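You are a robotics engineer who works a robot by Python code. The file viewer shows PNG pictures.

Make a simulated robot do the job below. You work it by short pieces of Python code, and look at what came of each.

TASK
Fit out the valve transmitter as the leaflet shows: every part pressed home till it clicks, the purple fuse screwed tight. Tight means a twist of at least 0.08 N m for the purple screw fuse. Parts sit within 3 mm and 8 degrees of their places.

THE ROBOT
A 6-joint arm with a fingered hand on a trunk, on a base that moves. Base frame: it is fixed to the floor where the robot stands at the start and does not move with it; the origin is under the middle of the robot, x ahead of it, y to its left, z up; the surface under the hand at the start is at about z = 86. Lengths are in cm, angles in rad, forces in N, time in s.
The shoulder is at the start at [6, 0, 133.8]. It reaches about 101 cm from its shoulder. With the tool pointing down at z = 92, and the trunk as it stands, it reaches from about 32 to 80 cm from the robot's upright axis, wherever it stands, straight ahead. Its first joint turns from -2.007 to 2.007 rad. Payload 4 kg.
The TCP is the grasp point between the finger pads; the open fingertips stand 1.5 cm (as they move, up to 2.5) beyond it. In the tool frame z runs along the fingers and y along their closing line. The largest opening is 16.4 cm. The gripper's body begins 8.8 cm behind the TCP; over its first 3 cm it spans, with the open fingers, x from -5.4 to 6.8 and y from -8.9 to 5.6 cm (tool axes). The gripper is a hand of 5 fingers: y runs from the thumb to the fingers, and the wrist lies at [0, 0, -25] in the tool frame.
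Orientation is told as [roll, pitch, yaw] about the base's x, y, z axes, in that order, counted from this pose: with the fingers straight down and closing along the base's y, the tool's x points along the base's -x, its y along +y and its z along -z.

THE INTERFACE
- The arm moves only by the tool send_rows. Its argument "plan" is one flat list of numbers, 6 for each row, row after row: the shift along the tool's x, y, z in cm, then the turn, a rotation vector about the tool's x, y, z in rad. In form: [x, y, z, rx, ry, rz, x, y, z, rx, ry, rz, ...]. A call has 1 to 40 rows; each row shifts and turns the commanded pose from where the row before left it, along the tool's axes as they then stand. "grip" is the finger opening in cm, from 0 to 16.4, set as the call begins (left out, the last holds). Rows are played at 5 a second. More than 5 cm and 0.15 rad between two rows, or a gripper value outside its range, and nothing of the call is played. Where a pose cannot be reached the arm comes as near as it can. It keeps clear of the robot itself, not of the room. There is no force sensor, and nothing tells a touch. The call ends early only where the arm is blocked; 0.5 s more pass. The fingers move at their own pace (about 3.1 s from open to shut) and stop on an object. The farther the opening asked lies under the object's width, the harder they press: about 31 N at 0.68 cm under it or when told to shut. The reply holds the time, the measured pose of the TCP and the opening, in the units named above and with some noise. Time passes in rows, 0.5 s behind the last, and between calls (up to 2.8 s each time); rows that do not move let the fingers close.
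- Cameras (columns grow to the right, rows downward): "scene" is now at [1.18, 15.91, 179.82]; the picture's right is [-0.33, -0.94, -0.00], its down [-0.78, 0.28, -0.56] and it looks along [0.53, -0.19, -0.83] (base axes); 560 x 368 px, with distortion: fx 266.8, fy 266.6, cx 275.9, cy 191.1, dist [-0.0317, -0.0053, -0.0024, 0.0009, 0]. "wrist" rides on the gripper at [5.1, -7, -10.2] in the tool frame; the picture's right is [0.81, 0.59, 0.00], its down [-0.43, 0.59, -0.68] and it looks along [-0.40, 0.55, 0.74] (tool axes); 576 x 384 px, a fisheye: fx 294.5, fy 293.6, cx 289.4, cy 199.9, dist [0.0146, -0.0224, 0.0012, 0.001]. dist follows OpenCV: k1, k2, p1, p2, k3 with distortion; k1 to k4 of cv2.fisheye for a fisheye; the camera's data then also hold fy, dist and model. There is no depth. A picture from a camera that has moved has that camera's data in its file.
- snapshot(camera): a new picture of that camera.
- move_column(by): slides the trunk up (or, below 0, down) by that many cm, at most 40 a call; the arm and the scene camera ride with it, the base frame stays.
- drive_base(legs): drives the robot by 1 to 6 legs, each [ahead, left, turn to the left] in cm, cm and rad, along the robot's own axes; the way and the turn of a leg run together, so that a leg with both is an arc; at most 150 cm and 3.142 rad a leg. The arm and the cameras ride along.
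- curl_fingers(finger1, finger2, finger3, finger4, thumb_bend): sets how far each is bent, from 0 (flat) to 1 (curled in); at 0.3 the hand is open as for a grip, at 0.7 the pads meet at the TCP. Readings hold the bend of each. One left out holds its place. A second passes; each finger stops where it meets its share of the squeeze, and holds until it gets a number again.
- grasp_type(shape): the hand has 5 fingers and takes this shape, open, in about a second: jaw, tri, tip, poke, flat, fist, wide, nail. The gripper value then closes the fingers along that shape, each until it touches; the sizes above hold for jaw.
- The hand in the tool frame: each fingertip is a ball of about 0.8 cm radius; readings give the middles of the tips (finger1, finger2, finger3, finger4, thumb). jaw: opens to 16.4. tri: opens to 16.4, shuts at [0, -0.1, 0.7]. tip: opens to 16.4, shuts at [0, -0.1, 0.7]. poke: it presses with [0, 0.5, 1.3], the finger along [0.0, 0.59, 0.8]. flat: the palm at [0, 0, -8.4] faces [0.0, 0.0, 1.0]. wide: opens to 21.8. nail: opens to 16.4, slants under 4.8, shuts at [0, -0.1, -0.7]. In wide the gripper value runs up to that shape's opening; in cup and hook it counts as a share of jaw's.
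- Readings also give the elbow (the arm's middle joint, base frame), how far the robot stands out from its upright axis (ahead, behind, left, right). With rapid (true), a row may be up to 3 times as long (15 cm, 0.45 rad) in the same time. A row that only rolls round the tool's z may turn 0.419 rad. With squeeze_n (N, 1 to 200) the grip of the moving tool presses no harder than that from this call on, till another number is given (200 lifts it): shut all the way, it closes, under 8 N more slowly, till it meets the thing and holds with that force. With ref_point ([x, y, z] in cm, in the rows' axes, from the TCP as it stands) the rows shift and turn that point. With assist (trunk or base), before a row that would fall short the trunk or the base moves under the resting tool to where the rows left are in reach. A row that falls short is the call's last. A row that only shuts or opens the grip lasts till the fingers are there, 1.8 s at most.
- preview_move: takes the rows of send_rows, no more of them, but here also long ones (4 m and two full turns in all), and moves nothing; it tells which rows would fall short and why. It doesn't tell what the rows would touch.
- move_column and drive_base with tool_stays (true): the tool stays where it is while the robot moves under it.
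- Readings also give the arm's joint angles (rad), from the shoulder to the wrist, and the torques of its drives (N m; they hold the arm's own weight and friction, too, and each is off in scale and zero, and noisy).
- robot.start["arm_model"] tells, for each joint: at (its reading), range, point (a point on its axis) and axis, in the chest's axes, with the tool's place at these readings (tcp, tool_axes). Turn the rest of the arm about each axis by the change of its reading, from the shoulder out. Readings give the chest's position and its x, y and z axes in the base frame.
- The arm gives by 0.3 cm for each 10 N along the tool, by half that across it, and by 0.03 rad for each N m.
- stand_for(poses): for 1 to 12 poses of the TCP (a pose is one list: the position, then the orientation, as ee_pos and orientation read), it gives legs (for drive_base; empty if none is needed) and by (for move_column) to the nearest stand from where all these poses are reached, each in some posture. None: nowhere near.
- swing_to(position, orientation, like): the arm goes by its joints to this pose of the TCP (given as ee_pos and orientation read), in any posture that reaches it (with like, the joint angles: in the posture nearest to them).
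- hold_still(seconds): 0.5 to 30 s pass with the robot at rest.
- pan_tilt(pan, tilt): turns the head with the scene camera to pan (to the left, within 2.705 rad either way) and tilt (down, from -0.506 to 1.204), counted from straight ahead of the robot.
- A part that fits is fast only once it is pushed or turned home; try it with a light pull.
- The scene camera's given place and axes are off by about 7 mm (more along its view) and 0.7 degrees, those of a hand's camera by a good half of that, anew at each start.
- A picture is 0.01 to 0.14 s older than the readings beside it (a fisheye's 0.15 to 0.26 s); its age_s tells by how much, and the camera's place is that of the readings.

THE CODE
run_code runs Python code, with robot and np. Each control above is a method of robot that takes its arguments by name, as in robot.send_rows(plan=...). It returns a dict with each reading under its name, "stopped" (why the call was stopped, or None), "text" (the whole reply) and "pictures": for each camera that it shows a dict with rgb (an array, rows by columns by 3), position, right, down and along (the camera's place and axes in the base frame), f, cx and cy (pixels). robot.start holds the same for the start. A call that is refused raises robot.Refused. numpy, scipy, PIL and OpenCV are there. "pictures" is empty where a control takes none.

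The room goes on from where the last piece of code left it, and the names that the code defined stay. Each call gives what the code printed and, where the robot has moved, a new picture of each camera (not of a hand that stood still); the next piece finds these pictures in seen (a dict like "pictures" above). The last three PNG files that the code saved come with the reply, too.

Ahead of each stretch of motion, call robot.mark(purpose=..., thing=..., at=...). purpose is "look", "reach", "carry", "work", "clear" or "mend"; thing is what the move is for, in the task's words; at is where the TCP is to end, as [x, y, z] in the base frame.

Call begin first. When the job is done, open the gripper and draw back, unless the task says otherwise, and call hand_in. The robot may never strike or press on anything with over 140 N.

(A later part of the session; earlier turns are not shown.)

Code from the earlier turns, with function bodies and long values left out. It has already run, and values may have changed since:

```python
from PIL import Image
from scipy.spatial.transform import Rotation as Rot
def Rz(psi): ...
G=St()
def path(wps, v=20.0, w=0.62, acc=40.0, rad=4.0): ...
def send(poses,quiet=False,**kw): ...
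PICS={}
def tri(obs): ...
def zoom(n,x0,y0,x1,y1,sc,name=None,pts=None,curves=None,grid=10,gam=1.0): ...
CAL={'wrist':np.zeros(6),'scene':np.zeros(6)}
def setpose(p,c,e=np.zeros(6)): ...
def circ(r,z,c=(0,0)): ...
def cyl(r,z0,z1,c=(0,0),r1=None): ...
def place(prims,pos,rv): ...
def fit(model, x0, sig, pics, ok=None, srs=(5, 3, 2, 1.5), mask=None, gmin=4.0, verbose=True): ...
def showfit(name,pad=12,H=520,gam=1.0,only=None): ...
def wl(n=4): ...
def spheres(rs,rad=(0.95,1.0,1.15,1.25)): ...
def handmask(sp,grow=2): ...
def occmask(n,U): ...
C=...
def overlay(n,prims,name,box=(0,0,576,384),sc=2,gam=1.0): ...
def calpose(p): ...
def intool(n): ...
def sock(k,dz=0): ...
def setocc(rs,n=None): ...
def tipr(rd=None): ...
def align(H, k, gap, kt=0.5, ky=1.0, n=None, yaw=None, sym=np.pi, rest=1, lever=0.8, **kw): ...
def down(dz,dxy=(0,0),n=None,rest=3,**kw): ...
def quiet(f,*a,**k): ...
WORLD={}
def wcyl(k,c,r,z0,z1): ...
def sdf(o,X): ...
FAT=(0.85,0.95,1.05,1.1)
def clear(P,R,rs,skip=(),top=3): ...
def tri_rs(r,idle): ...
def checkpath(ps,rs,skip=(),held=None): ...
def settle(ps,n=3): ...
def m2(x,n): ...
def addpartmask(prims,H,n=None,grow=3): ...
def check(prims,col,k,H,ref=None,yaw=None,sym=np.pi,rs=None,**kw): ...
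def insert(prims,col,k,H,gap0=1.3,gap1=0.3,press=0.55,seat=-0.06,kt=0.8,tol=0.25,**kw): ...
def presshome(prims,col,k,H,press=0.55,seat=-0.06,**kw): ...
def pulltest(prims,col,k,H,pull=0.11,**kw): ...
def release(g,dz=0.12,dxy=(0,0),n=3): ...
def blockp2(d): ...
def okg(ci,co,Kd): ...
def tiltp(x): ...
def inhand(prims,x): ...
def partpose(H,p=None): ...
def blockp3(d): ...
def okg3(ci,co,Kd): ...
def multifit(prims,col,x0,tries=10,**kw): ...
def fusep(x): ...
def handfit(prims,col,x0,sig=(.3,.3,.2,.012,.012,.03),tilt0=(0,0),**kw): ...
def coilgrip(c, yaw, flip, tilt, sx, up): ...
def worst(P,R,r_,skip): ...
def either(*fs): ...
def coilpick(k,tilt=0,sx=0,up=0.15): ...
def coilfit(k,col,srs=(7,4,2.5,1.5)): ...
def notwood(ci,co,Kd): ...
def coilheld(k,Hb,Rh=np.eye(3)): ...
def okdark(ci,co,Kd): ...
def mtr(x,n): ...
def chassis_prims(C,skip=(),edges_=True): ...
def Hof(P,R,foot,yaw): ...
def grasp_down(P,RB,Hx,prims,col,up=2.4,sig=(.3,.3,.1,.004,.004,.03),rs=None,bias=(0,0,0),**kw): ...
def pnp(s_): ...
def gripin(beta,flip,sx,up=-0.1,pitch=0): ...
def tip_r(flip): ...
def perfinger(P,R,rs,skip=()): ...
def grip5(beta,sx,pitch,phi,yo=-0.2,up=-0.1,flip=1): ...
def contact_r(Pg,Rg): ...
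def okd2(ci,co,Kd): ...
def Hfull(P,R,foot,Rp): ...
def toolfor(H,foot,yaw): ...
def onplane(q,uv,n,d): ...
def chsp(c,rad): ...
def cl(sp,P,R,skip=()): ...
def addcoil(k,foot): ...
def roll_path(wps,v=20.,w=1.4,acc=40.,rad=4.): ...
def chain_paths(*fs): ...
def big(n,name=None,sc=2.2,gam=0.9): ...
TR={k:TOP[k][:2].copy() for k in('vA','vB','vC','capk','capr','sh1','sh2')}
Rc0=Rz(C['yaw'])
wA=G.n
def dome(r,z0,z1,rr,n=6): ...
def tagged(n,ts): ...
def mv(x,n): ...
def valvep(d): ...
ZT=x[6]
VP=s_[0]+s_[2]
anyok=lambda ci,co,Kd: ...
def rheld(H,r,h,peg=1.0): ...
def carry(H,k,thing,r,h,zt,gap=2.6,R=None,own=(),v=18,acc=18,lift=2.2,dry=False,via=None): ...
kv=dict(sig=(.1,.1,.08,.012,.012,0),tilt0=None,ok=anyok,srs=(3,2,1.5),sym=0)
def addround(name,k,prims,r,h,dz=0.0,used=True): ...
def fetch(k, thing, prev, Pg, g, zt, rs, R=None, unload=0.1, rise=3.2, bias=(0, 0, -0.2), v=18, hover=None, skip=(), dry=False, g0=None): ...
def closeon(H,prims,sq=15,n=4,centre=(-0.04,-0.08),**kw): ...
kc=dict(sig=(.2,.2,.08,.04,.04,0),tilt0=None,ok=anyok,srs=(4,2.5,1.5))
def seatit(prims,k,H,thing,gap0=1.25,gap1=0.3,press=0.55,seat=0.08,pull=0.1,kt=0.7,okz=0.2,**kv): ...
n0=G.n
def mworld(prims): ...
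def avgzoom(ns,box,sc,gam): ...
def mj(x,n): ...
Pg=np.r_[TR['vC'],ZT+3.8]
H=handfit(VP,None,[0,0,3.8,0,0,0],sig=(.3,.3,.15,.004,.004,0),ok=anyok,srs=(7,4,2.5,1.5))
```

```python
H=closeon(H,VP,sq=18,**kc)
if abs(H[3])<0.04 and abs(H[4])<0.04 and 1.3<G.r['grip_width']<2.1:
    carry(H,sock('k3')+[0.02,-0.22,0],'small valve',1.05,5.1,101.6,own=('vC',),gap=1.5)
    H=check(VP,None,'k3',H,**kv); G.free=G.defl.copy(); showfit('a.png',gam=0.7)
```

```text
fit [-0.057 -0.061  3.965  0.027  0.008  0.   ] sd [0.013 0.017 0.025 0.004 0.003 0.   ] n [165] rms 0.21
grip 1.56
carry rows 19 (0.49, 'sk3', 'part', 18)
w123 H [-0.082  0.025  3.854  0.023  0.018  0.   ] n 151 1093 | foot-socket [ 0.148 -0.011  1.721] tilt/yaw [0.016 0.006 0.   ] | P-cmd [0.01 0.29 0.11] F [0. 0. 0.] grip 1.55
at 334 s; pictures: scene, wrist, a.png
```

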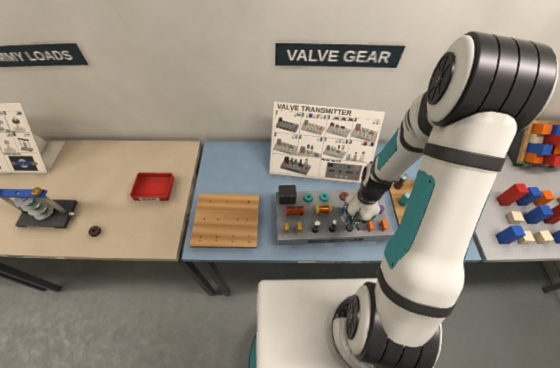

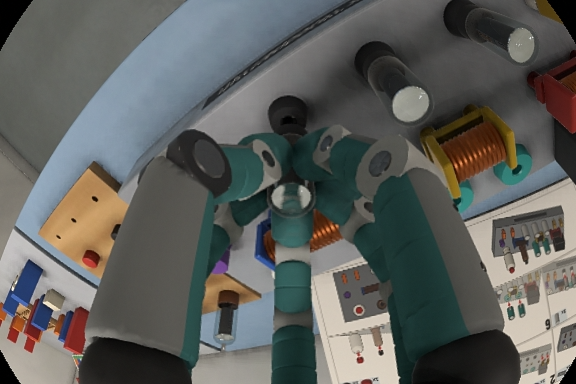

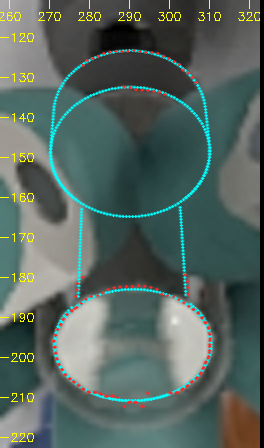

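```python
k3=sock('k3')+[-0.04,0.02,0]
align(H,k3,1.15,kt=0.7,rest=3,sym=0); G.ref=G.r
H=check(VP,None,k3,H,**kv); G.free=G.defl.copy()
if np.hypot(*G.e[:2])<0.25:
    robot.mark(purpose='work',thing='small valve',at=list(G.P-[0,0,1.9]))
    down(G.e[2]-0.35,-G.e[:2],rest=2); H=check(VP,None,k3,H,G.ref,**kv)
    down(0.45,rest=2); H=check(VP,None,k3,H,G.ref,**kv)
    if G.e[2]<0.65:
        down(0.85,rest=2); H=check(VP,None,k3,H,G.ref,**kv)
showfit('a.png',gam=0.6)
```

```text
w124 H [-0.071  0.05   3.848  0.02   0.02   0.   ] n 144 1059 | foot-socket [-0.035 -0.123  1.062] tilt/yaw [ 0.004 -0.002  0.   ] | P-cmd [-0.05  0.17  0.01] F [0. 0. 0.] grip 1.54
w125 H [-0.032  0.012  3.81   0.028  0.027  0.   ] n 161 1066 | foot-socket [0.013 0.087 0.636] tilt/yaw [0.014 0.004 0.   ] | P-cmd [-0.01  0.21  0.26] F [ 0.7 -0.3 -6.7] grip 1.55
w126 H [-0.007 -0.063  3.767  0.039  0.029  0.   ] n 160 1066 | foot-socket [-0.068  0.119  0.274] tilt/yaw [0.021 0.015 0.   ] | P-cmd [-0.02  0.19  0.31] F [ 0.5 -1.1 -8. ] grip 1.58
w127 H [-0.054  0.006  3.722  0.029  0.022  0.   ] n 141 1043 | foot-socket [-0.021  0.071  0.139] tilt/yaw [0.008 0.003 0.   ] | P-cmd [-0.04  0.21  0.98] F [  1.6  -2.1 -24.9] grip 1.64
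at 339 s; pictures: scene, wrist, a.png
```

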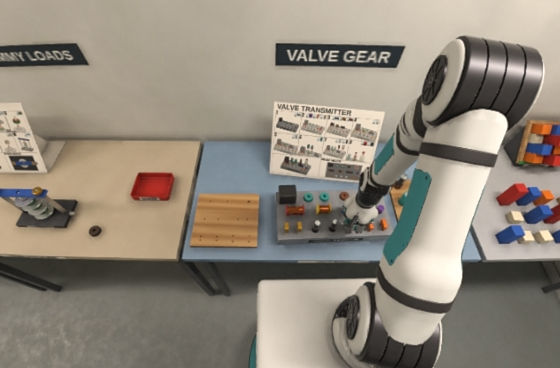

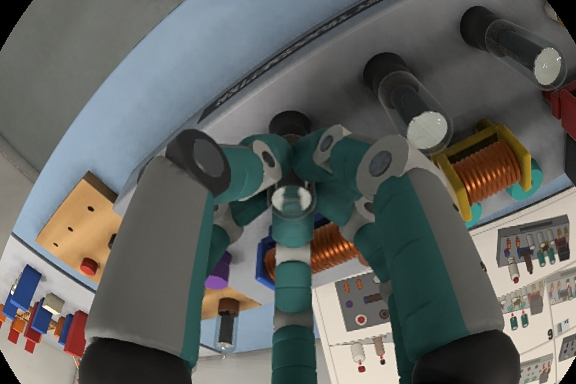

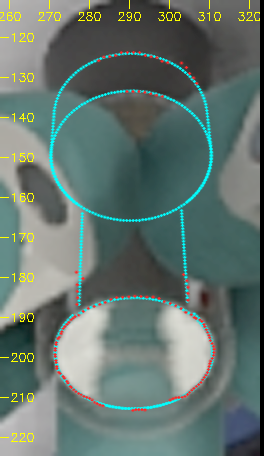

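```python
H=pulltest(VP,None,k3,H,pull=0.15,**kv)
Image.fromarray(np.concatenate([zoom(wA,240,185,410,384,3,grid=20,gam=0.9),zoom('w114',270,185,440,384,3,grid=20,gam=0.9),zoom('w121',440,120,576,319,3,grid=20,gam=0.9)],1)).save('a.png')
zoom('w123',450,180,576,340,7,'b.png');
```

```text
w128 H [-0.018  0.004  3.8    0.02   0.029  0.   ] n 147 1062 | foot-socket [-0.029  0.077  0.198] tilt/yaw [ 0.015 -0.002  0.   ] | P-cmd [-0.04  0.17 -0.12] F [ 0.4 -0.9  7.3] grip 1.58
pull: give -0.14, part rose 0.06
at 340 s; pictures: scene, wrist, a.png, b.png
```

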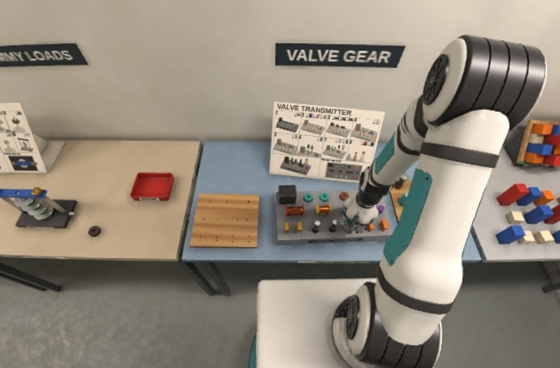

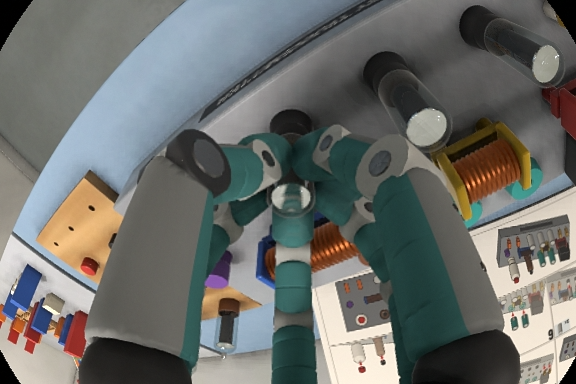

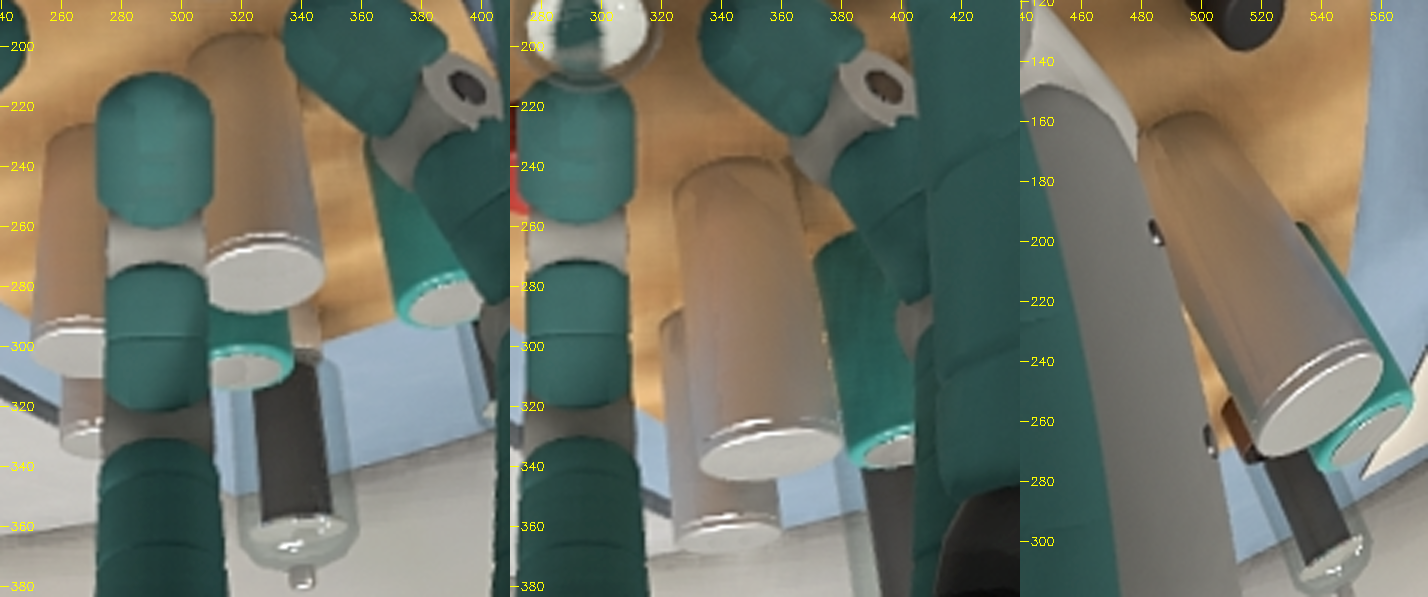

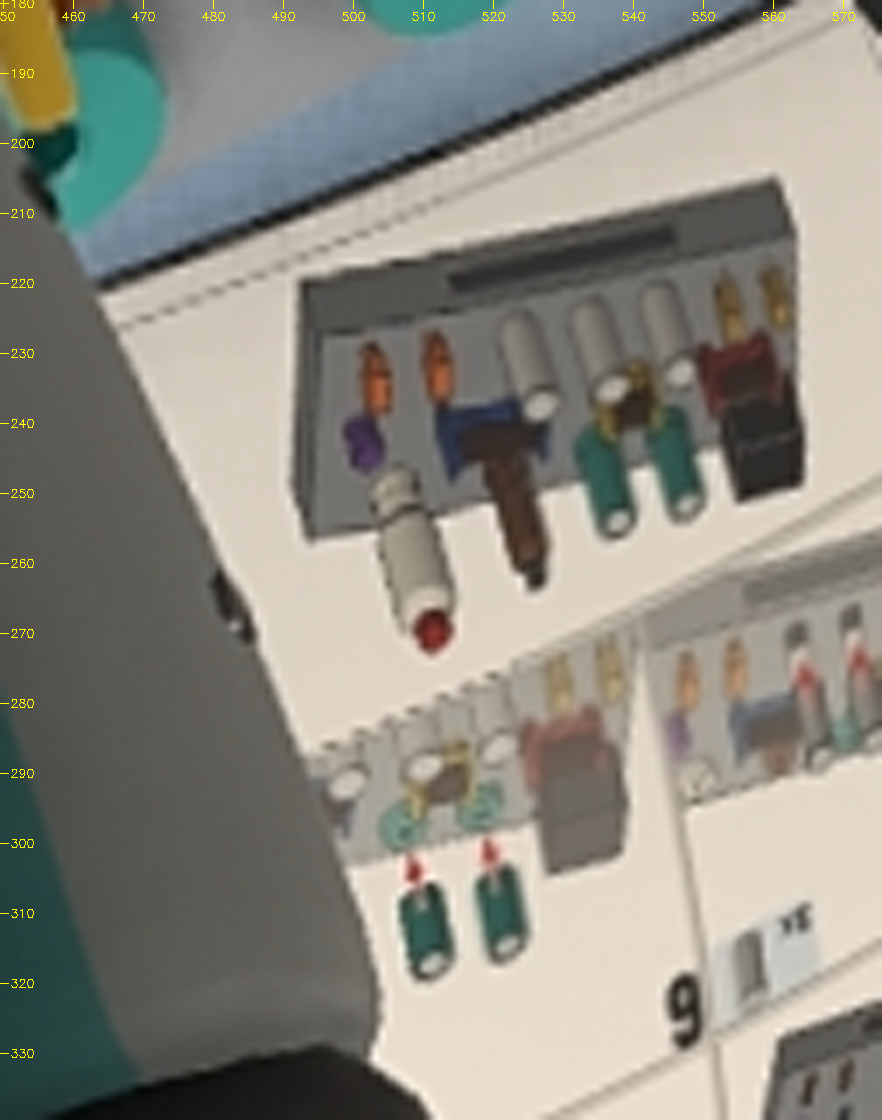

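```python
n0=G.n; Hv3=H.copy()
def tie(n,h0,k,rs):
    G.n=n; p=PICS[n]; setpose(p,CAL['wrist'])
    h=quiet(handfit,VP,None,h0,sig=(.1,.1,.1,.004,.004,0),tilt0=None,ok=anyok,srs=(3,2,1.2),rs=rs)
    P,R=calpose(p); off=P+R@h[:3]-np.r_[TR[k],ZT]; setpose(p,CAL['wrist'],np.r_[-off,0,0,0]); print(n,off.round(3))
tie('w106',[0,-0.04,3.77,0,0,0],'vA',[2.9]*5); tie('w114',[0.167,-0.045,3.715,0,0,0],'vB',[2.8]*5); tie('w121',[-0.21,-0.2,3.89,0,0,0],'vC',[2.8]*5); G.n=n0
def shp(r,h,b=0.08): return [('hull',np.r_[circ(r,0),circ(r,h-b),circ(r-b,h)]),('ring',circ(r-b,h))]
def tep(r,h,b,rd): return [('hull',dome(r,0,h,b,4)),('ring',circ(rd,h))]
names=['sh1','sh2','sh3','te1','te2']
def mt(x,n):
    out=[]
    for i,k in enumerate(names):
        pr=shp(x[10],x[11]) if k[0]=='s' else tep(*x[12:16]); pr=place(pr,[x[2*i],x[2*i+1],87.8],[0,0,0])
        out+=[(a,b) for a,b in pr if a=='hull' or k in n['rings']]
    return out
x0=np.r_[np.concatenate([TR[k] for k in names]),1.65,7.2,1.7,6.3,0.3,1.3]
pics=[]
for n,rg,rs in[(wA,['sh1','sh2','te1','te2'],2.9),('w106',['sh1','sh2'],2.9),('w114',['sh2','sh3','te2'],2.8),('w121',['sh1'],2.8),('w1',['sh1','te1'],9.0)]:
    q=dict(PICS[n],rings=rg); q['occ']=handmask(spheres([rs]*5,FAT),3); pics.append(q)
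Image.fromarray(np.concatenate([overlay(pics[0],mt(x0,pics[0]),None,(240,185,410,384),3),overlay(pics[2],mt(x0,pics[2]),None,(270,185,440,384),3),overlay(pics[3],mt(x0,pics[3]),None,(440,120,576,319),3)],1)).save('a.png')
```

```text
w106 [0.033 0.026 0.055]
w114 [ 0.152  0.122 -0.025]
w121 [ 0.142 -0.038  0.066]
at 340 s; pictures: a.png
```

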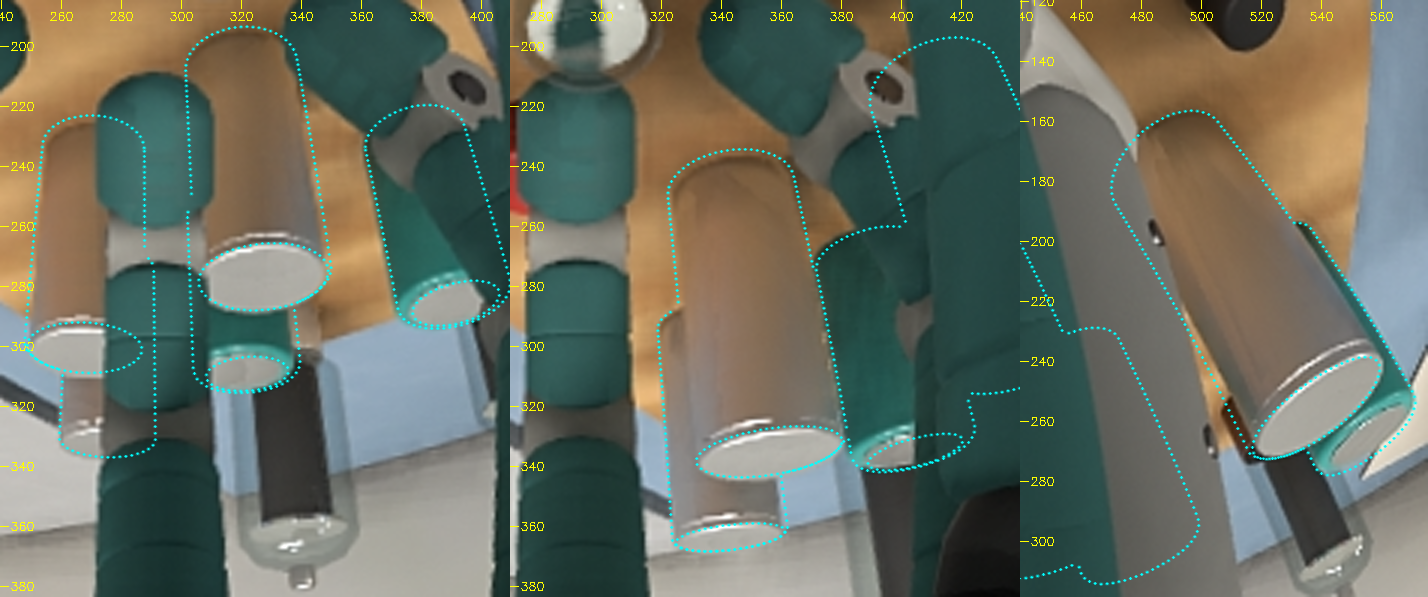

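```python
x0[10:]=[1.57,7.2,1.6,6.15,0.3,1.25]
x=fit(mt,x0,[.3]*10+[.1,.15,.1,.2,.1,.1],pics,mask=occmask,srs=(3,2.5,1.5,1.2),gmin=2.5)
Image.fromarray(np.concatenate([overlay(pics[0],mt(x,pics[0]),None,(240,185,410,384),3),overlay(pics[2],mt(x,pics[2]),None,(270,185,440,384),3),overlay(pics[3],mt(x,pics[3]),None,(440,120,576,319),3)],1)).save('a.png')
```

```text
fit [ 45.694 -41.929  44.545 -47.739  48.782 -53.089  52.671 -41.135  50.322 -47.777   1.601   7.279   1.703   6.284   0.474   1.281] sd [0.01  0.008 0.01  0.011 0.022 0.018 0.029 0.009 0.029 0.029 0.005 0.005 0.012 0.015 0.036 0.015] n [340, 316, 332, 242, 178] rms 0.34
at 340 s; pictures: a.png
```

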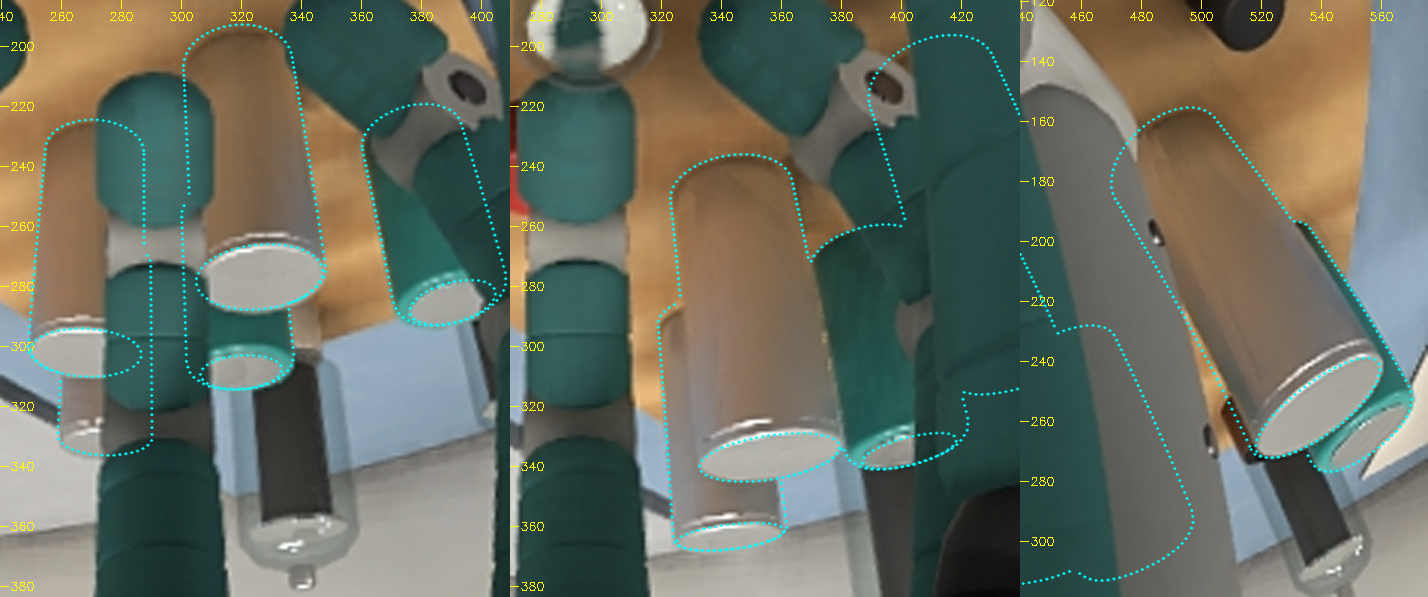

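```python
for i,k in enumerate(names): TR[k]=x[2*i:2*i+2].copy(); wcyl(k,TR[k],1.62 if k[0]=='s' else 1.72,87,95.1 if k[0]=='s' else 94.1)
SP=shp(1.59,7.28); TD=x[12:16].copy(); TP=tep(*TD); ZB=87.8
addround('V3','k3',[VP[0],VP[2]],1.06,5.15,0.12,used=False)
def psiscan(P,r,skip,rng=np.arange(-0.65,0.66,0.1)):
    return [(round(a,2),clear(P,Rz(C['yaw']+a),r,skip,1)[0][:2]) for a in rng]
def deck(k): return np.r_[sock(k)[:2],C['cz']]
HZ=7.28-1.1+0.65
gone=[]
for k,s_,v in[('sh1','k1','V1'),('sh2','k2','V2'),('sh3','k3','V3')]:
    gone.append(k)
    print(k,'pick',psiscan(np.r_[TR[k],ZB+HZ],3.0,gone))
    print(s_,'place',psiscan(deck(s_)+[0,0,HZ-0.3],2.8,(v,)))
    wcyl('S'+s_,deck(s_),1.6,92,C['cz']+7.3)
    if s_=='k1': pass
for s_ in('k1','k2','k3'): WORLD.pop('S'+s_)
```

```text
sh1 pick [(np.float64(-0.65), (-0.39, 'sh2')), (np.float64(-0.55), (-0.19, 'sh2')), (np.float64(-0.45), (0.09, 'sh2')), (np.float64(-0.35), (0.45, 'sh2')), (np.float64(-0.25), (0.83, 'sh2')), (np.float64(-0.15), (0.83, 'sh2')), (np.float64(-0.05), (0.44, 'sh2')), (np.float64(0.05), (0.09, 'sh2')), (np.float64(0.15), (-0.2, 'sh2')), (np.float64(0.25), (-0.39, 'sh2')), (np.float64(0.35), (-0.53, 'sh2')), (np.float64(0.45), (-0.56, 'sh2')), (np.float64(0.55), (-0.48, 'sh2')), (np.float64(0.65), (-0.32, 'sh2'))]
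k1 place [(np.float64(-0.65), (0.91, 'V2')), (np.float64(-0.55), (1.17, 'V2')), (np.float64(-0.45), (1.48, 'V2')), (np.float64(-0.35), (1.81, 'V2')), (np.float64(-0.25), (1.72, 'V2')), (np.float64(-0.15), (1.39, 'V2')), (np.float64(-0.05), (1.09, 'V2')), (np.float64(0.05), (0.85, 'V2')), (np.float64(0.15), (0.68, 'V2')), (np.float64(0.25), (0.58, 'V2')), (np.float64(0.35), (0.57, 'V2')), (np.float64(0.45), (0.64, 'V2')), (np.float64(0.55), (0.8, 'V2')), (np.float64(0.65), (1.02, 'V2'))]
sh2 pick [(np.float64(-0.65), (0.22, 'te2')), (np.float64(-0.55), (0.03, 'te2')), (np.float64(-0.45), (-0.08, 'te2')), (np.float64(-0.35), (-0.13, 'te2')), (np.float64(-0.25), (-0.12, 'te2')), (np.float64(-0.15), (-0.03, 'te2')), (np.float64(-0.05), (0.12, 'te2')), (np.float64(0.05), (0.13, 'sh3')), (np.float64(0.15), (0.19, 'sh3')), (np.float64(0.25), (0.34, 'sh3')), (np.float64(0.35), (0.57, 'sh3')), (np.float64(0.45), (0.61, 'te2')), (np.float64(0.55), (0.35, 'te2')), (np.float64(0.65), (0.13, 'te2'))]
k2 place [(np.float64(-0.65), (0.14, 'Sk1')), (np.float64(-0.55), (-0.12, 'Sk1')), (np.float64(-0.45), (-0.29, 'Sk1')), (np.float64(-0.35), (-0.36, 'Sk1')), (np.float64(-0.25), (-0.35, 'Sk1')), (np.float64(-0.15), (-0.25, 'Sk1')), (np.float64(-0.05), (-0.05, 'Sk1')), (np.float64(0.05), (0.23, 'Sk1')), (np.float64(0.15), (0.57, 'Sk1')), (np.float64(0.25), (0.64, 'V3')), (np.float64(0.35), (0.63, 'V3')), (np.float64(0.45), (0.68, 'Sk1')), (np.float64(0.55), (0.32, 'Sk1')), (np.float64(0.65), (0.02, 'Sk1'))]
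sh3 pick [(np.float64(-0.65), (0.07, 'white')), (np.float64(-0.55), (-0.37, 'white')), (np.float64(-0.45), (-0.71, 'white')), (np.float64(-0.35), (-0.9, 'white')), (np.float64(-0.25), (-0.93, 'white')), (np.float64(-0.15), (-0.79, 'white')), (np.float64(-0.05), (-0.49, 'white')), (np.float64(0.05), (-0.09, 'white')), (np.float64(0.15), (0.29, 'te2')), (np.float64(0.25), (0.58, 'te2')), (np.float64(0.35), (0.83, 'te2')), (np.float64(0.45), (0.52, 'te2')), (np.float64(0.55), (0.25, 'te2')), (np.float64(0.65), (-0.13, 'white'))]
k3 place [(np.float64(-0.65), (0.2, 'Sk2')), (np.float64(-0.55), (-0.06, 'Sk2')), (np.float64(-0.45), (-0.24, 'Sk2')), (np.float64(-0.35), (-0.31, 'Sk2')), (np.float64(-0.25), (-0.3, 'Sk2')), (np.float64(-0.15), (-0.2, 'Sk2')), (np.float64(-0.05), (0.0, 'Sk2')), (np.float64(0.05), (0.29, 'Sk2')), (np.float64(0.15), (0.63, 'Sk2')), (np.float64(0.25), (1.01, 'Sk2')), (np.float64(0.35), (1.12, 'Sk2')), (np.float64(0.45), (0.73, 'Sk2')), (np.float64(0.55), (0.38, 'Sk2')), (np.float64(0.65), (0.08, 'Sk2'))]
at 340 s; pictures: none, as the robot has not moved
```

```python
t=[zoom('w123',205,275,250,360,7,gam=0.8),zoom('w25',225,255,275,360,6,gam=0.8),zoom('w121',500,245,570,330,7,gam=0.8)]
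def hcat(t,name):
    h=max(a.shape[0] for a in t); Image.fromarray(np.concatenate([np.pad(a,((0,h-a.shape[0]),(0,4),(0,0))) for a in t],1)).save(name)
hcat(t,'a.png')
hcat([zoom(wA,310,280,370,384,7,gam=0.8),zoom('w68',530,90,576,270,4,gam=0.8),zoom('w128',205,285,250,370,7,gam=0.8),zoom('w19',280,200,400,384,4,gam=.8)],'b.png')
```

```text
at 340 s; pictures: a.png, b.png
```

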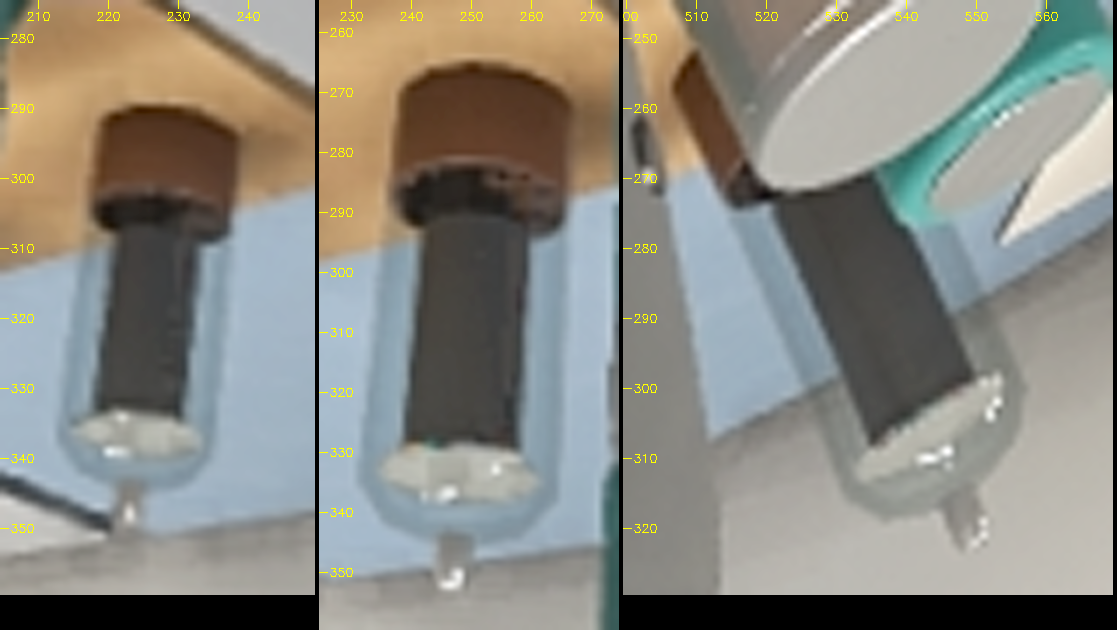

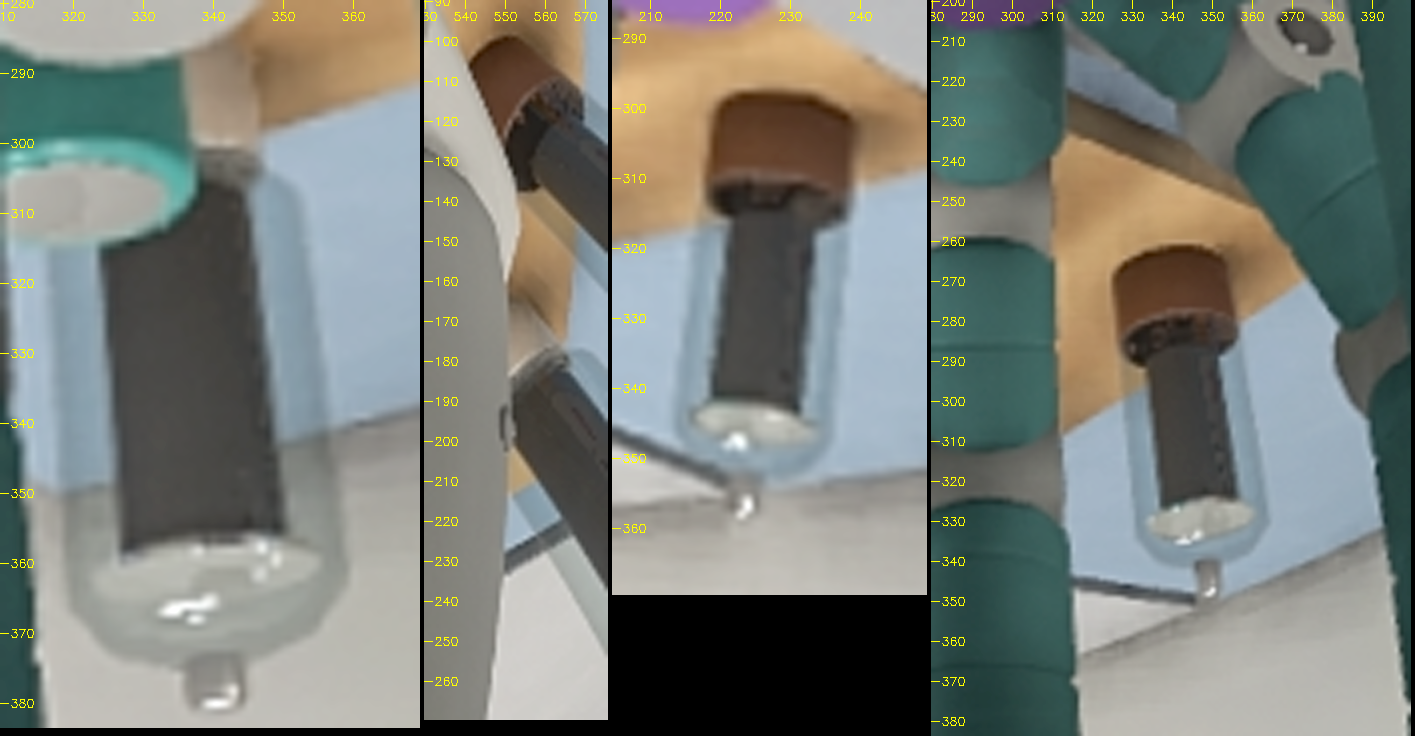

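```python
T=lambda o:tri([(n,np.array(uv,float)) for n,uv in o])
a=T([('w123',(223,350)),('w25',(247,352)),('w121',(550,322)),('w19',(349.5,348)),('w128',(223.5,358))]); print(a)
b=T([('w123',(223.8,336.6)),('w25',(248.2,333.8)),('w121',(543.5,305.5)),('w19',(347,330)),('w128',(225,345))]); print(b)
c=T([(wA,(340.5,379.5)),('s1',(430.4,170)),('s82',(431.7,169.9)),('s0',(380.7,149.5))]); print(c)
d=T([(wA,(339,361)),('s1',(428.6,173)),('s0',(379.5,152.7))]); print(d)
def bigp(d):
    rb,hb,rg,hg,rr,ra,rd,zd,rs,hs,zg=d
    gl=np.r_[circ(min(rb,rg)*0.98,hb),dome(rg,hb+zg,hg,rr)]
    return [[('hull',cyl(rb,0,hb)),('hull',cyl(ra,hb+0.5,zd-0.3)),('hull',cyl(rd,zd-0.05,zd))],[('hull',gl),('hull',cyl(rb,0,hb)),('hull',dome(rs,hg-0.3,hs,0.1,3))],[('ring',circ(rd,zd)),('ring',circ(rb,hb))]]
mb=lambda x,n:place(bigp(x[3:14])[n['tag']],x[:3],[0,0,0])
pics=[q for n in('w123','w25','w121','w19','w128') for q in tagged(n,[0,1])]
x0=np.r_[b[0][:2],ZB,1.5,2.0,1.55,b[0][2]-ZB+0.9,1.0,0.9,1.22,b[0][2]-ZB,0.27,a[0][2]-ZB,0.1]
x=fit(mb,x0,[.2,.2,.05,.1,.3,.1,.3,.2,.1,.1,.2,.05,.2,0],pics,srs=(3,2,1.5,1.2),gmin=2.5); XB=x.copy()
G.fit=G.fit[:8]; showfit('a.png',gam=0.8)
```

```text
(array([ 59.879, -43.857,  96.785]), [array([-2.3, -1.1]), array([ 3.8, -0.1]), array([-0.1,  1.6]), array([ 3.2, -0.2]), array([-2.1, -0.3])])
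(array([ 59.866, -43.881,  94.878]), [array([-2. , -0.3]), array([ 3.5, -0.7]), array([-0.1,  1.6]), array([ 3.3, -1.1]), array([-2.5, -0.1])])
(array([ 56.836, -51.936,  99.567]), [array([ 1.6, -1. ]), array([ 0.6, -0. ]), array([-0.1,  0.3]), array([ 0.1, -0.3])])
(array([ 56.881, -52.195,  97.379]), [array([ 0.2, -0.2]), array([0.1, 0.1]), array([ 0. , -0.1])])
fit [ 60.195 -43.86   87.941   1.554   1.845   1.573   7.738   0.851   0.933   1.296   6.803   0.29    8.617   0.1  ] sd [0.006 0.006 0.013 0.009 0.04  0.006 0.039 0.083 0.006 0.022 0.018 0.017 0.042 0.   ] n [86, 87, 61, 88, 97, 103, 62, 66, 87, 89] rms 0.27
at 340 s; pictures: a.png
```

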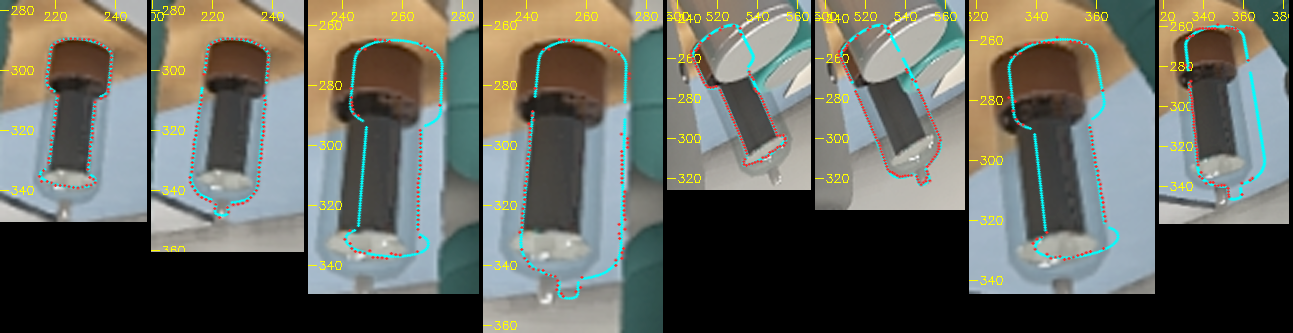

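```python
pics=[q for n in('w123','w128','w121','w124','w126') for q in tagged(n,[0,1])]
x0=XB.copy(); x0[3:14]=[1.55,2.0,1.57,8.0,0.95,0.93,1.28,7.0,0.28,9.0,0.1]
x=fit(mb,x0,[.2,.2,.05,.1,.3,.1,.3,.2,.1,.1,.2,.05,.2,0],pics,srs=(3,2,1.5,1.2),gmin=2.5); XB=x.copy()
G.fit=G.fit[:6]; showfit('a.png',gam=0.8)
pics=[q for n in(wA,'s1','s0') for q in tagged(n,[0,1])]
x0=np.r_[56.86,-52.1,ZB,1.5,2.0,2.3,11.0,1.4,1.35,1.85,9.55,0.45,11.9,0.6]
x=fit(mb,x0,[.2,.2,.05,.1,.3,.2,.3,.2,.1,.1,.2,.05,.2,0.1],pics,srs=(2,1.5,1.2),gmin=2.5); XW=x.copy()
showfit('b.png',gam=0.8)
```

```text
fit [ 60.194 -43.86   87.938   1.55    1.932   1.581   7.825   0.901   0.93    1.236   6.837   0.271   8.795   0.1  ] sd [0.006 0.007 0.012 0.008 0.032 0.006 0.041 0.085 0.006 0.035 0.021 0.02  0.034 0.   ] n [82, 91, 85, 91, 94, 103, 82, 91, 83, 92] rms 0.22
fit [ 56.971 -52.332  87.772   1.697   1.936   2.264  11.031   1.408   1.342   1.82    9.679   0.484  11.896   0.554] sd [0.051 0.05  0.043 0.018 0.09  0.01  0.062 0.106 0.01  0.033 0.045 0.025 0.051 0.08 ] n [117, 131, 30, 33, 28, 23] rms 0.26
at 340 s; pictures: a.png, b.png
```

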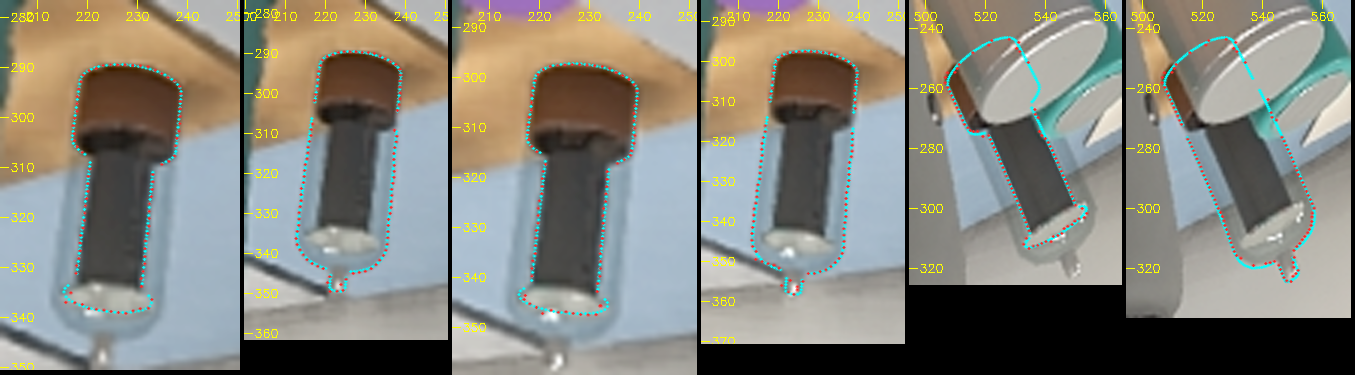

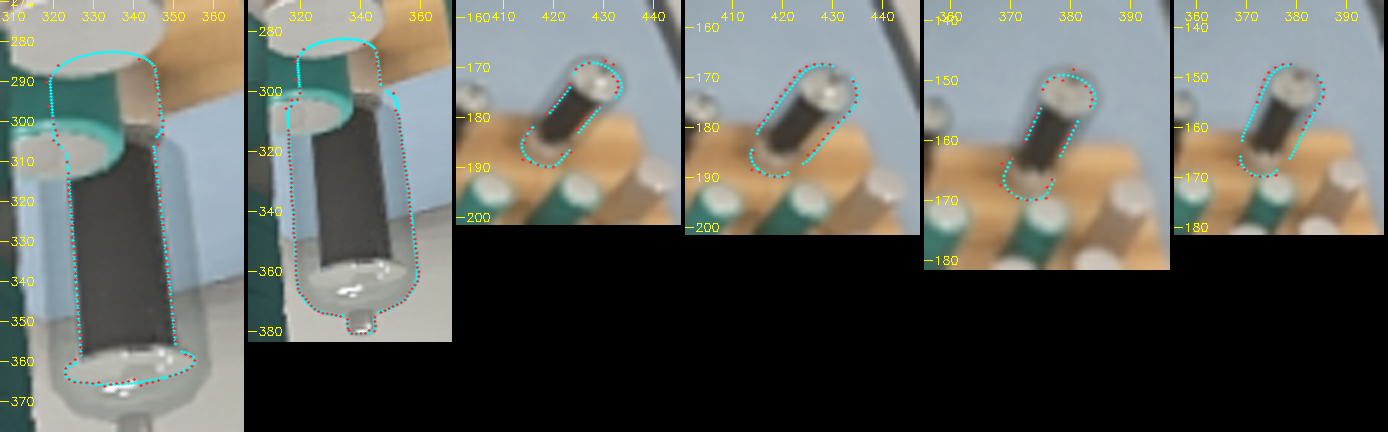

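```python
TR['brown']=XB[:2].copy(); TR['white']=XW[:2].copy(); wcyl('brown',TR['brown'],1.6,87,96.8); wcyl('white',TR['white'],2.3,87,99.7)
R1=Rz(C['yaw']-0.2); Pg=np.r_[TR['sh1'],ZB+HZ]
fetch('sh1','silver shield can','small valve',Pg,4.3,101.8,2.95,R=R1,unload=-0.1,rise=4.3,bias=(0,0.05,-0.15))
p=wl(); setocc(tipr()); ks=dict(ok=anyok,gmin=2.5)
H=handfit(SP,None,[0,0,HZ,0,0,0],sig=(.3,.3,.15,.004,.004,0),srs=(7,4,2.5,1.5),**ks); showfit('a.png',gam=0.9); print(G.r['fingertips'])
```

```text
fetch rows 16 (0.38, 'sh1', 4, 13)
fit [-0.119 -0.028  6.979 -0.003 -0.012  0.   ] sd [0.01  0.011 0.014 0.001 0.001 0.   ] n [277] rms 0.30
[[2.86, -0.97, 0.72], [1.72, 2.32, 0.57], [-1.71, 2.39, 0.65], [-2.76, -0.88, 0.65], [0.0, -2.89, 0.71]]
at 346 s; pictures: scene, wrist, a.png
```

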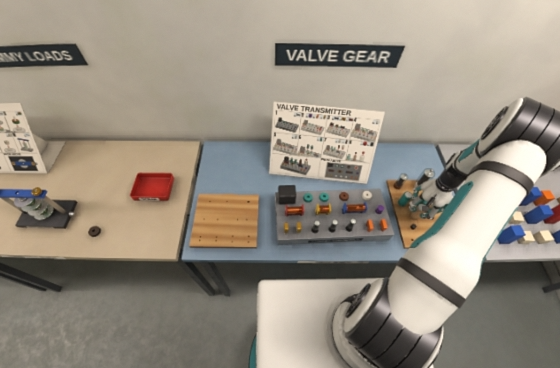

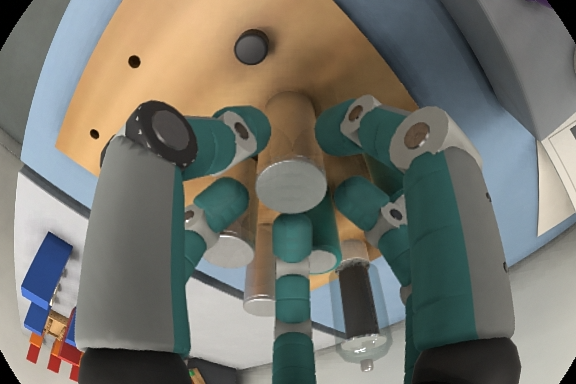

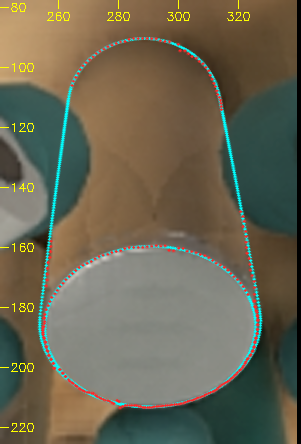

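```python
def axisat(H,z=0.65):
    a=tiltp(H)[:,2]; return H[:3]+a*(z-H[2])/a[2]
def closeon(H,prims,sq=15,n=4,centre=(-0.02,-0.05),dz=0,**kw):
    d=np.r_[axisat(H)[:2]-centre,dz]; P1=G.P+G.R@d; send([(P1,G.R)]*n,grip=0,squeeze_n=sq,quiet=True)
    H=H.copy(); H[:3]-=d; H[2]-=0.03; wl(); setocc(tipr()); kw.pop('sym',None); H=handfit(prims,None,H,**kw); print('grip',G.r['grip_width'],'axis',axisat(H).round(2)); return H
H=closeon(H,SP,sq=18,dz=0.15,sig=(.2,.2,.08,.02,.02,0),tilt0=None,srs=(4,2.5,1.5),**ks); showfit('a.png',gam=0.9); print(G.r['fingertips'])
```

```text
fit [-0.249  0.004  6.836  0.003 -0.017  0.   ] sd [0.01  0.011 0.015 0.002 0.002 0.   ] n [252] rms 0.32
grip 2.78 axis [-0.15  0.02  0.65]
[[1.78, -0.49, 0.64], [1.15, 1.58, 0.57], [-1.26, 1.77, 0.52], [-2.07, -0.72, 0.61], [0.06, -1.98, 0.73]]
at 347 s; pictures: scene, wrist, a.png
```

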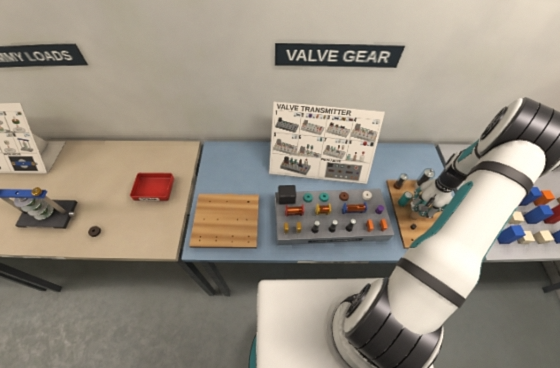

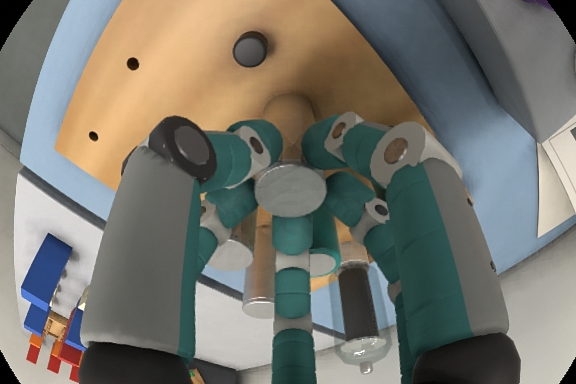

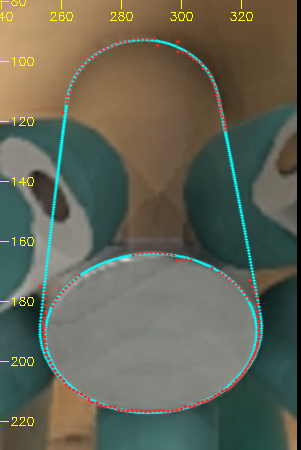

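```python
def uprightR(H,Rn,k=1.0):
    # tool orientation near Rn in which the held part stands upright
    a=Rn@tiltp(H)[:,2]; return Rot.from_rotvec(np.cross(a,[0,0,-1])*k).as_matrix()@Rn
kS=dict(sig=(.1,.1,.08,.012,.012,0),tilt0=None,ok=anyok,gmin=2.5,srs=(3,2,1.5),sym=0)
def rheld(H,r,h,peg=1.0):
    z=np.linspace(min(r,0.6),h-0.5,8); o=[[H[0],H[1],H[2]-a,r] for a in z] if peg else []
    if peg: return np.array([[H[0],H[1],H[2],0.3]]+o+[[H[0],H[1],H[2]+peg-0.4,0.45]])
    return np.array([[H[0]+(r-0.2)*np.cos(t),H[1]+(r-0.2)*np.sin(t),H[2]-a,0.2] for t in np.arange(12)*np.pi/6 for a in(0.2,2,4,h-0.5)])
def carry(H,k,thing,r,h,zt,gap=2.6,R=None,own=(),v=18,acc=18,lift=2.2,dry=False,peg=1.0,skip=(),out=5,zl=2.5):
    R=Rc0 if R is None else R; tgt=sock(k) if isinstance(k,str) else np.array(k); Pf=tgt-R@H[:3]
    for o in own: WORLD.pop(o,None)
    D=Pf[:2]-G.P[:2]; u=D/np.linalg.norm(D); ze=max(zt,Pf[2]+gap+0.6)
    wps=[(G.P+[0,0,lift],G.R),(np.r_[G.P[:2],max(G.P[2]+lift+1.5,zt-zl)],G.R),(np.r_[G.P[:2]+u*out,zt],R),(np.r_[Pf[:2],ze],R),(Pf+[0,0,gap],R)]
    ps=path(wps,v=v,acc=acc,rad=3.5); hd=rheld(H,r,h,peg)
    print('carry rows',len(ps),checkpath(ps,np.maximum(tipr(),1.7),('trayR',)+tuple(skip),hd))
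    if dry: return ps
    robot.mark(purpose='carry',thing=thing,at=list(Pf)); send(settle(ps,3),quiet=True); G.ref=G.r
Ru=uprightR(H,R1,0.5)
ps=carry(H,deck('k1')+[0.1,-0.25,0],'silver shield can',1.6,7.28,107.2,gap=7.3,R=Ru,own=('sh1',),peg=0,dry=True,out=14,zl=7)
print([p_[0].round(1).tolist() for p_ in ps])
```

```text
carry rows 19 (0.89, 'V1', 'part', 18)
[[45.7, -41.9, 94.7], [45.7, -41.9, 95.7], [45.7, -41.9, 97.5], [45.7, -41.6, 99.8], [46.1, -39.4, 101.5], [46.7, -36.2, 103.1], [47.2, -33.1, 104.7], [47.8, -30.0, 106.2], [48.4, -26.7, 107.1], [49.0, -23.2, 107.2], [49.6, -19.7, 107.2], [50.2, -16.2, 107.2], [50.9, -12.8, 107.2], [51.5, -9.3, 107.2], [52.0, -6.2, 107.2], [52.5, -3.8, 107.2], [52.8, -2.0, 107.2], [52.8, -1.6, 106.6], [52.8, -1.6, 106.3]]
at 347 s; pictures: none, as the robot has not moved
```

```python
carry(H,deck('k1')+[0.1,-0.25,0],'silver shield can',1.6,7.28,107.3,gap=7.3,R=Ru,peg=0,out=14,zl=7)
H=check(SP,None,deck('k1'),H,**kS); G.free=G.defl.copy(); showfit('a.png',gam=0.8); overlay(G.n,G.vis,'b.png',sc=2);
```

```text
carry rows 19 (0.89, 'V1', 'part', 18)
w131 H [-0.139  0.003  6.699  0.009 -0.004  0.   ] n 279 780 | foot-socket [0.26  0.231 7.583] tilt/yaw [-0.    -0.002  0.   ] | P-cmd [0.07 0.44 0.14] F [0. 0. 0.] grip 2.78
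at 353 s; pictures: scene, wrist, a.png, b.png
```

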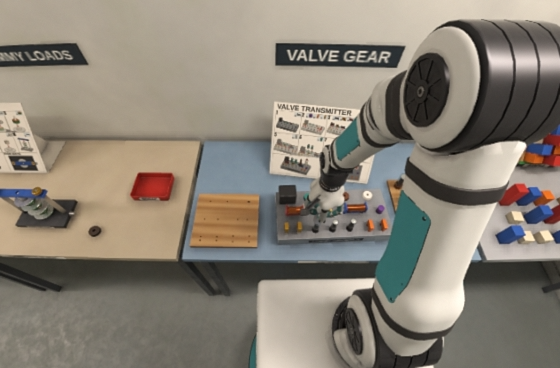

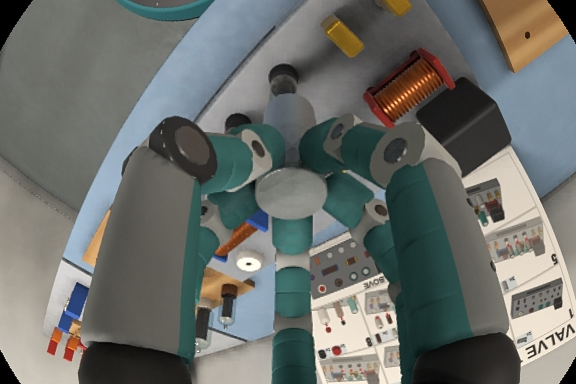

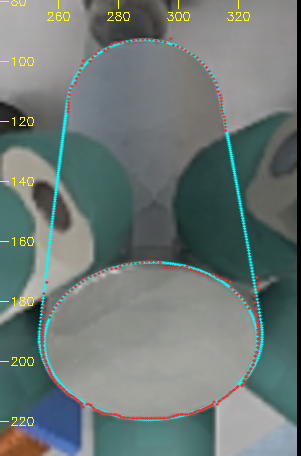

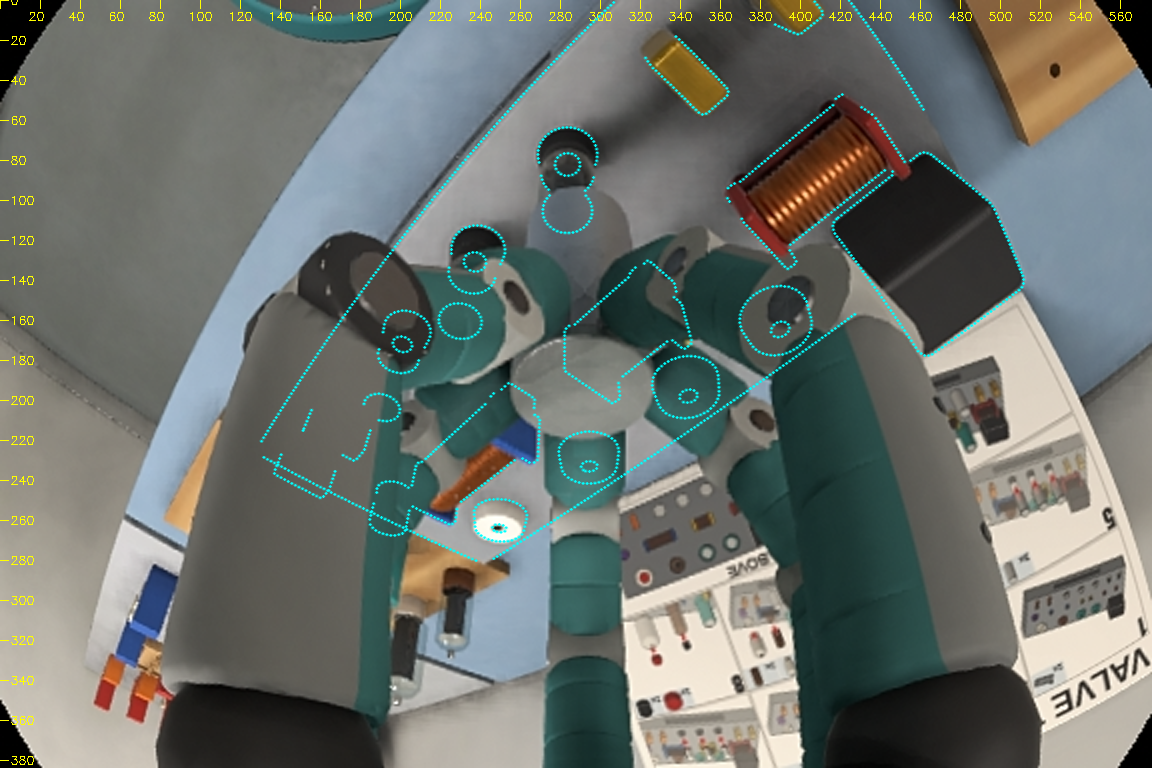

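```python
t1=deck('k1')+[-0.035,0.01,0]
robot.mark(purpose='carry',thing='silver shield can',at=list(t1-G.R@H[:3]))
align(H,t1+[0.03,0.1,0],5.7,kt=0.7,rest=3,sym=0,n=4); G.ref=G.r
H=check(SP,None,t1,H,**kS); G.free=G.defl.copy()
if np.hypot(*G.e[:2])<0.2 and G.e[2]<5.9:
    down(G.e[2]-1.6,-G.e[:2],n=6); H=check(SP,None,t1,H,G.ref,**kS)
showfit('a.png',gam=0.8)
```

```text
w132 H [-0.144  0.029  6.727  0.007  0.001  0.   ] n 274 725 | foot-socket [-0.077 -0.115  5.593] tilt/yaw [ 0.004 -0.011  0.   ] | P-cmd [-0.1   0.24  0.07] F [0. 0. 0.] grip 2.78
w133 H [-0.159  0.029  6.714  0.008 -0.005  0.   ] n 274 868 | foot-socket [ 0.083 -0.094  1.524] tilt/yaw [ 0.    -0.007  0.   ] | P-cmd [-0.01  0.15 -0.02] F [-0.9  0.9  2.1] grip 2.8
at 356 s; pictures: scene, wrist, a.png
```

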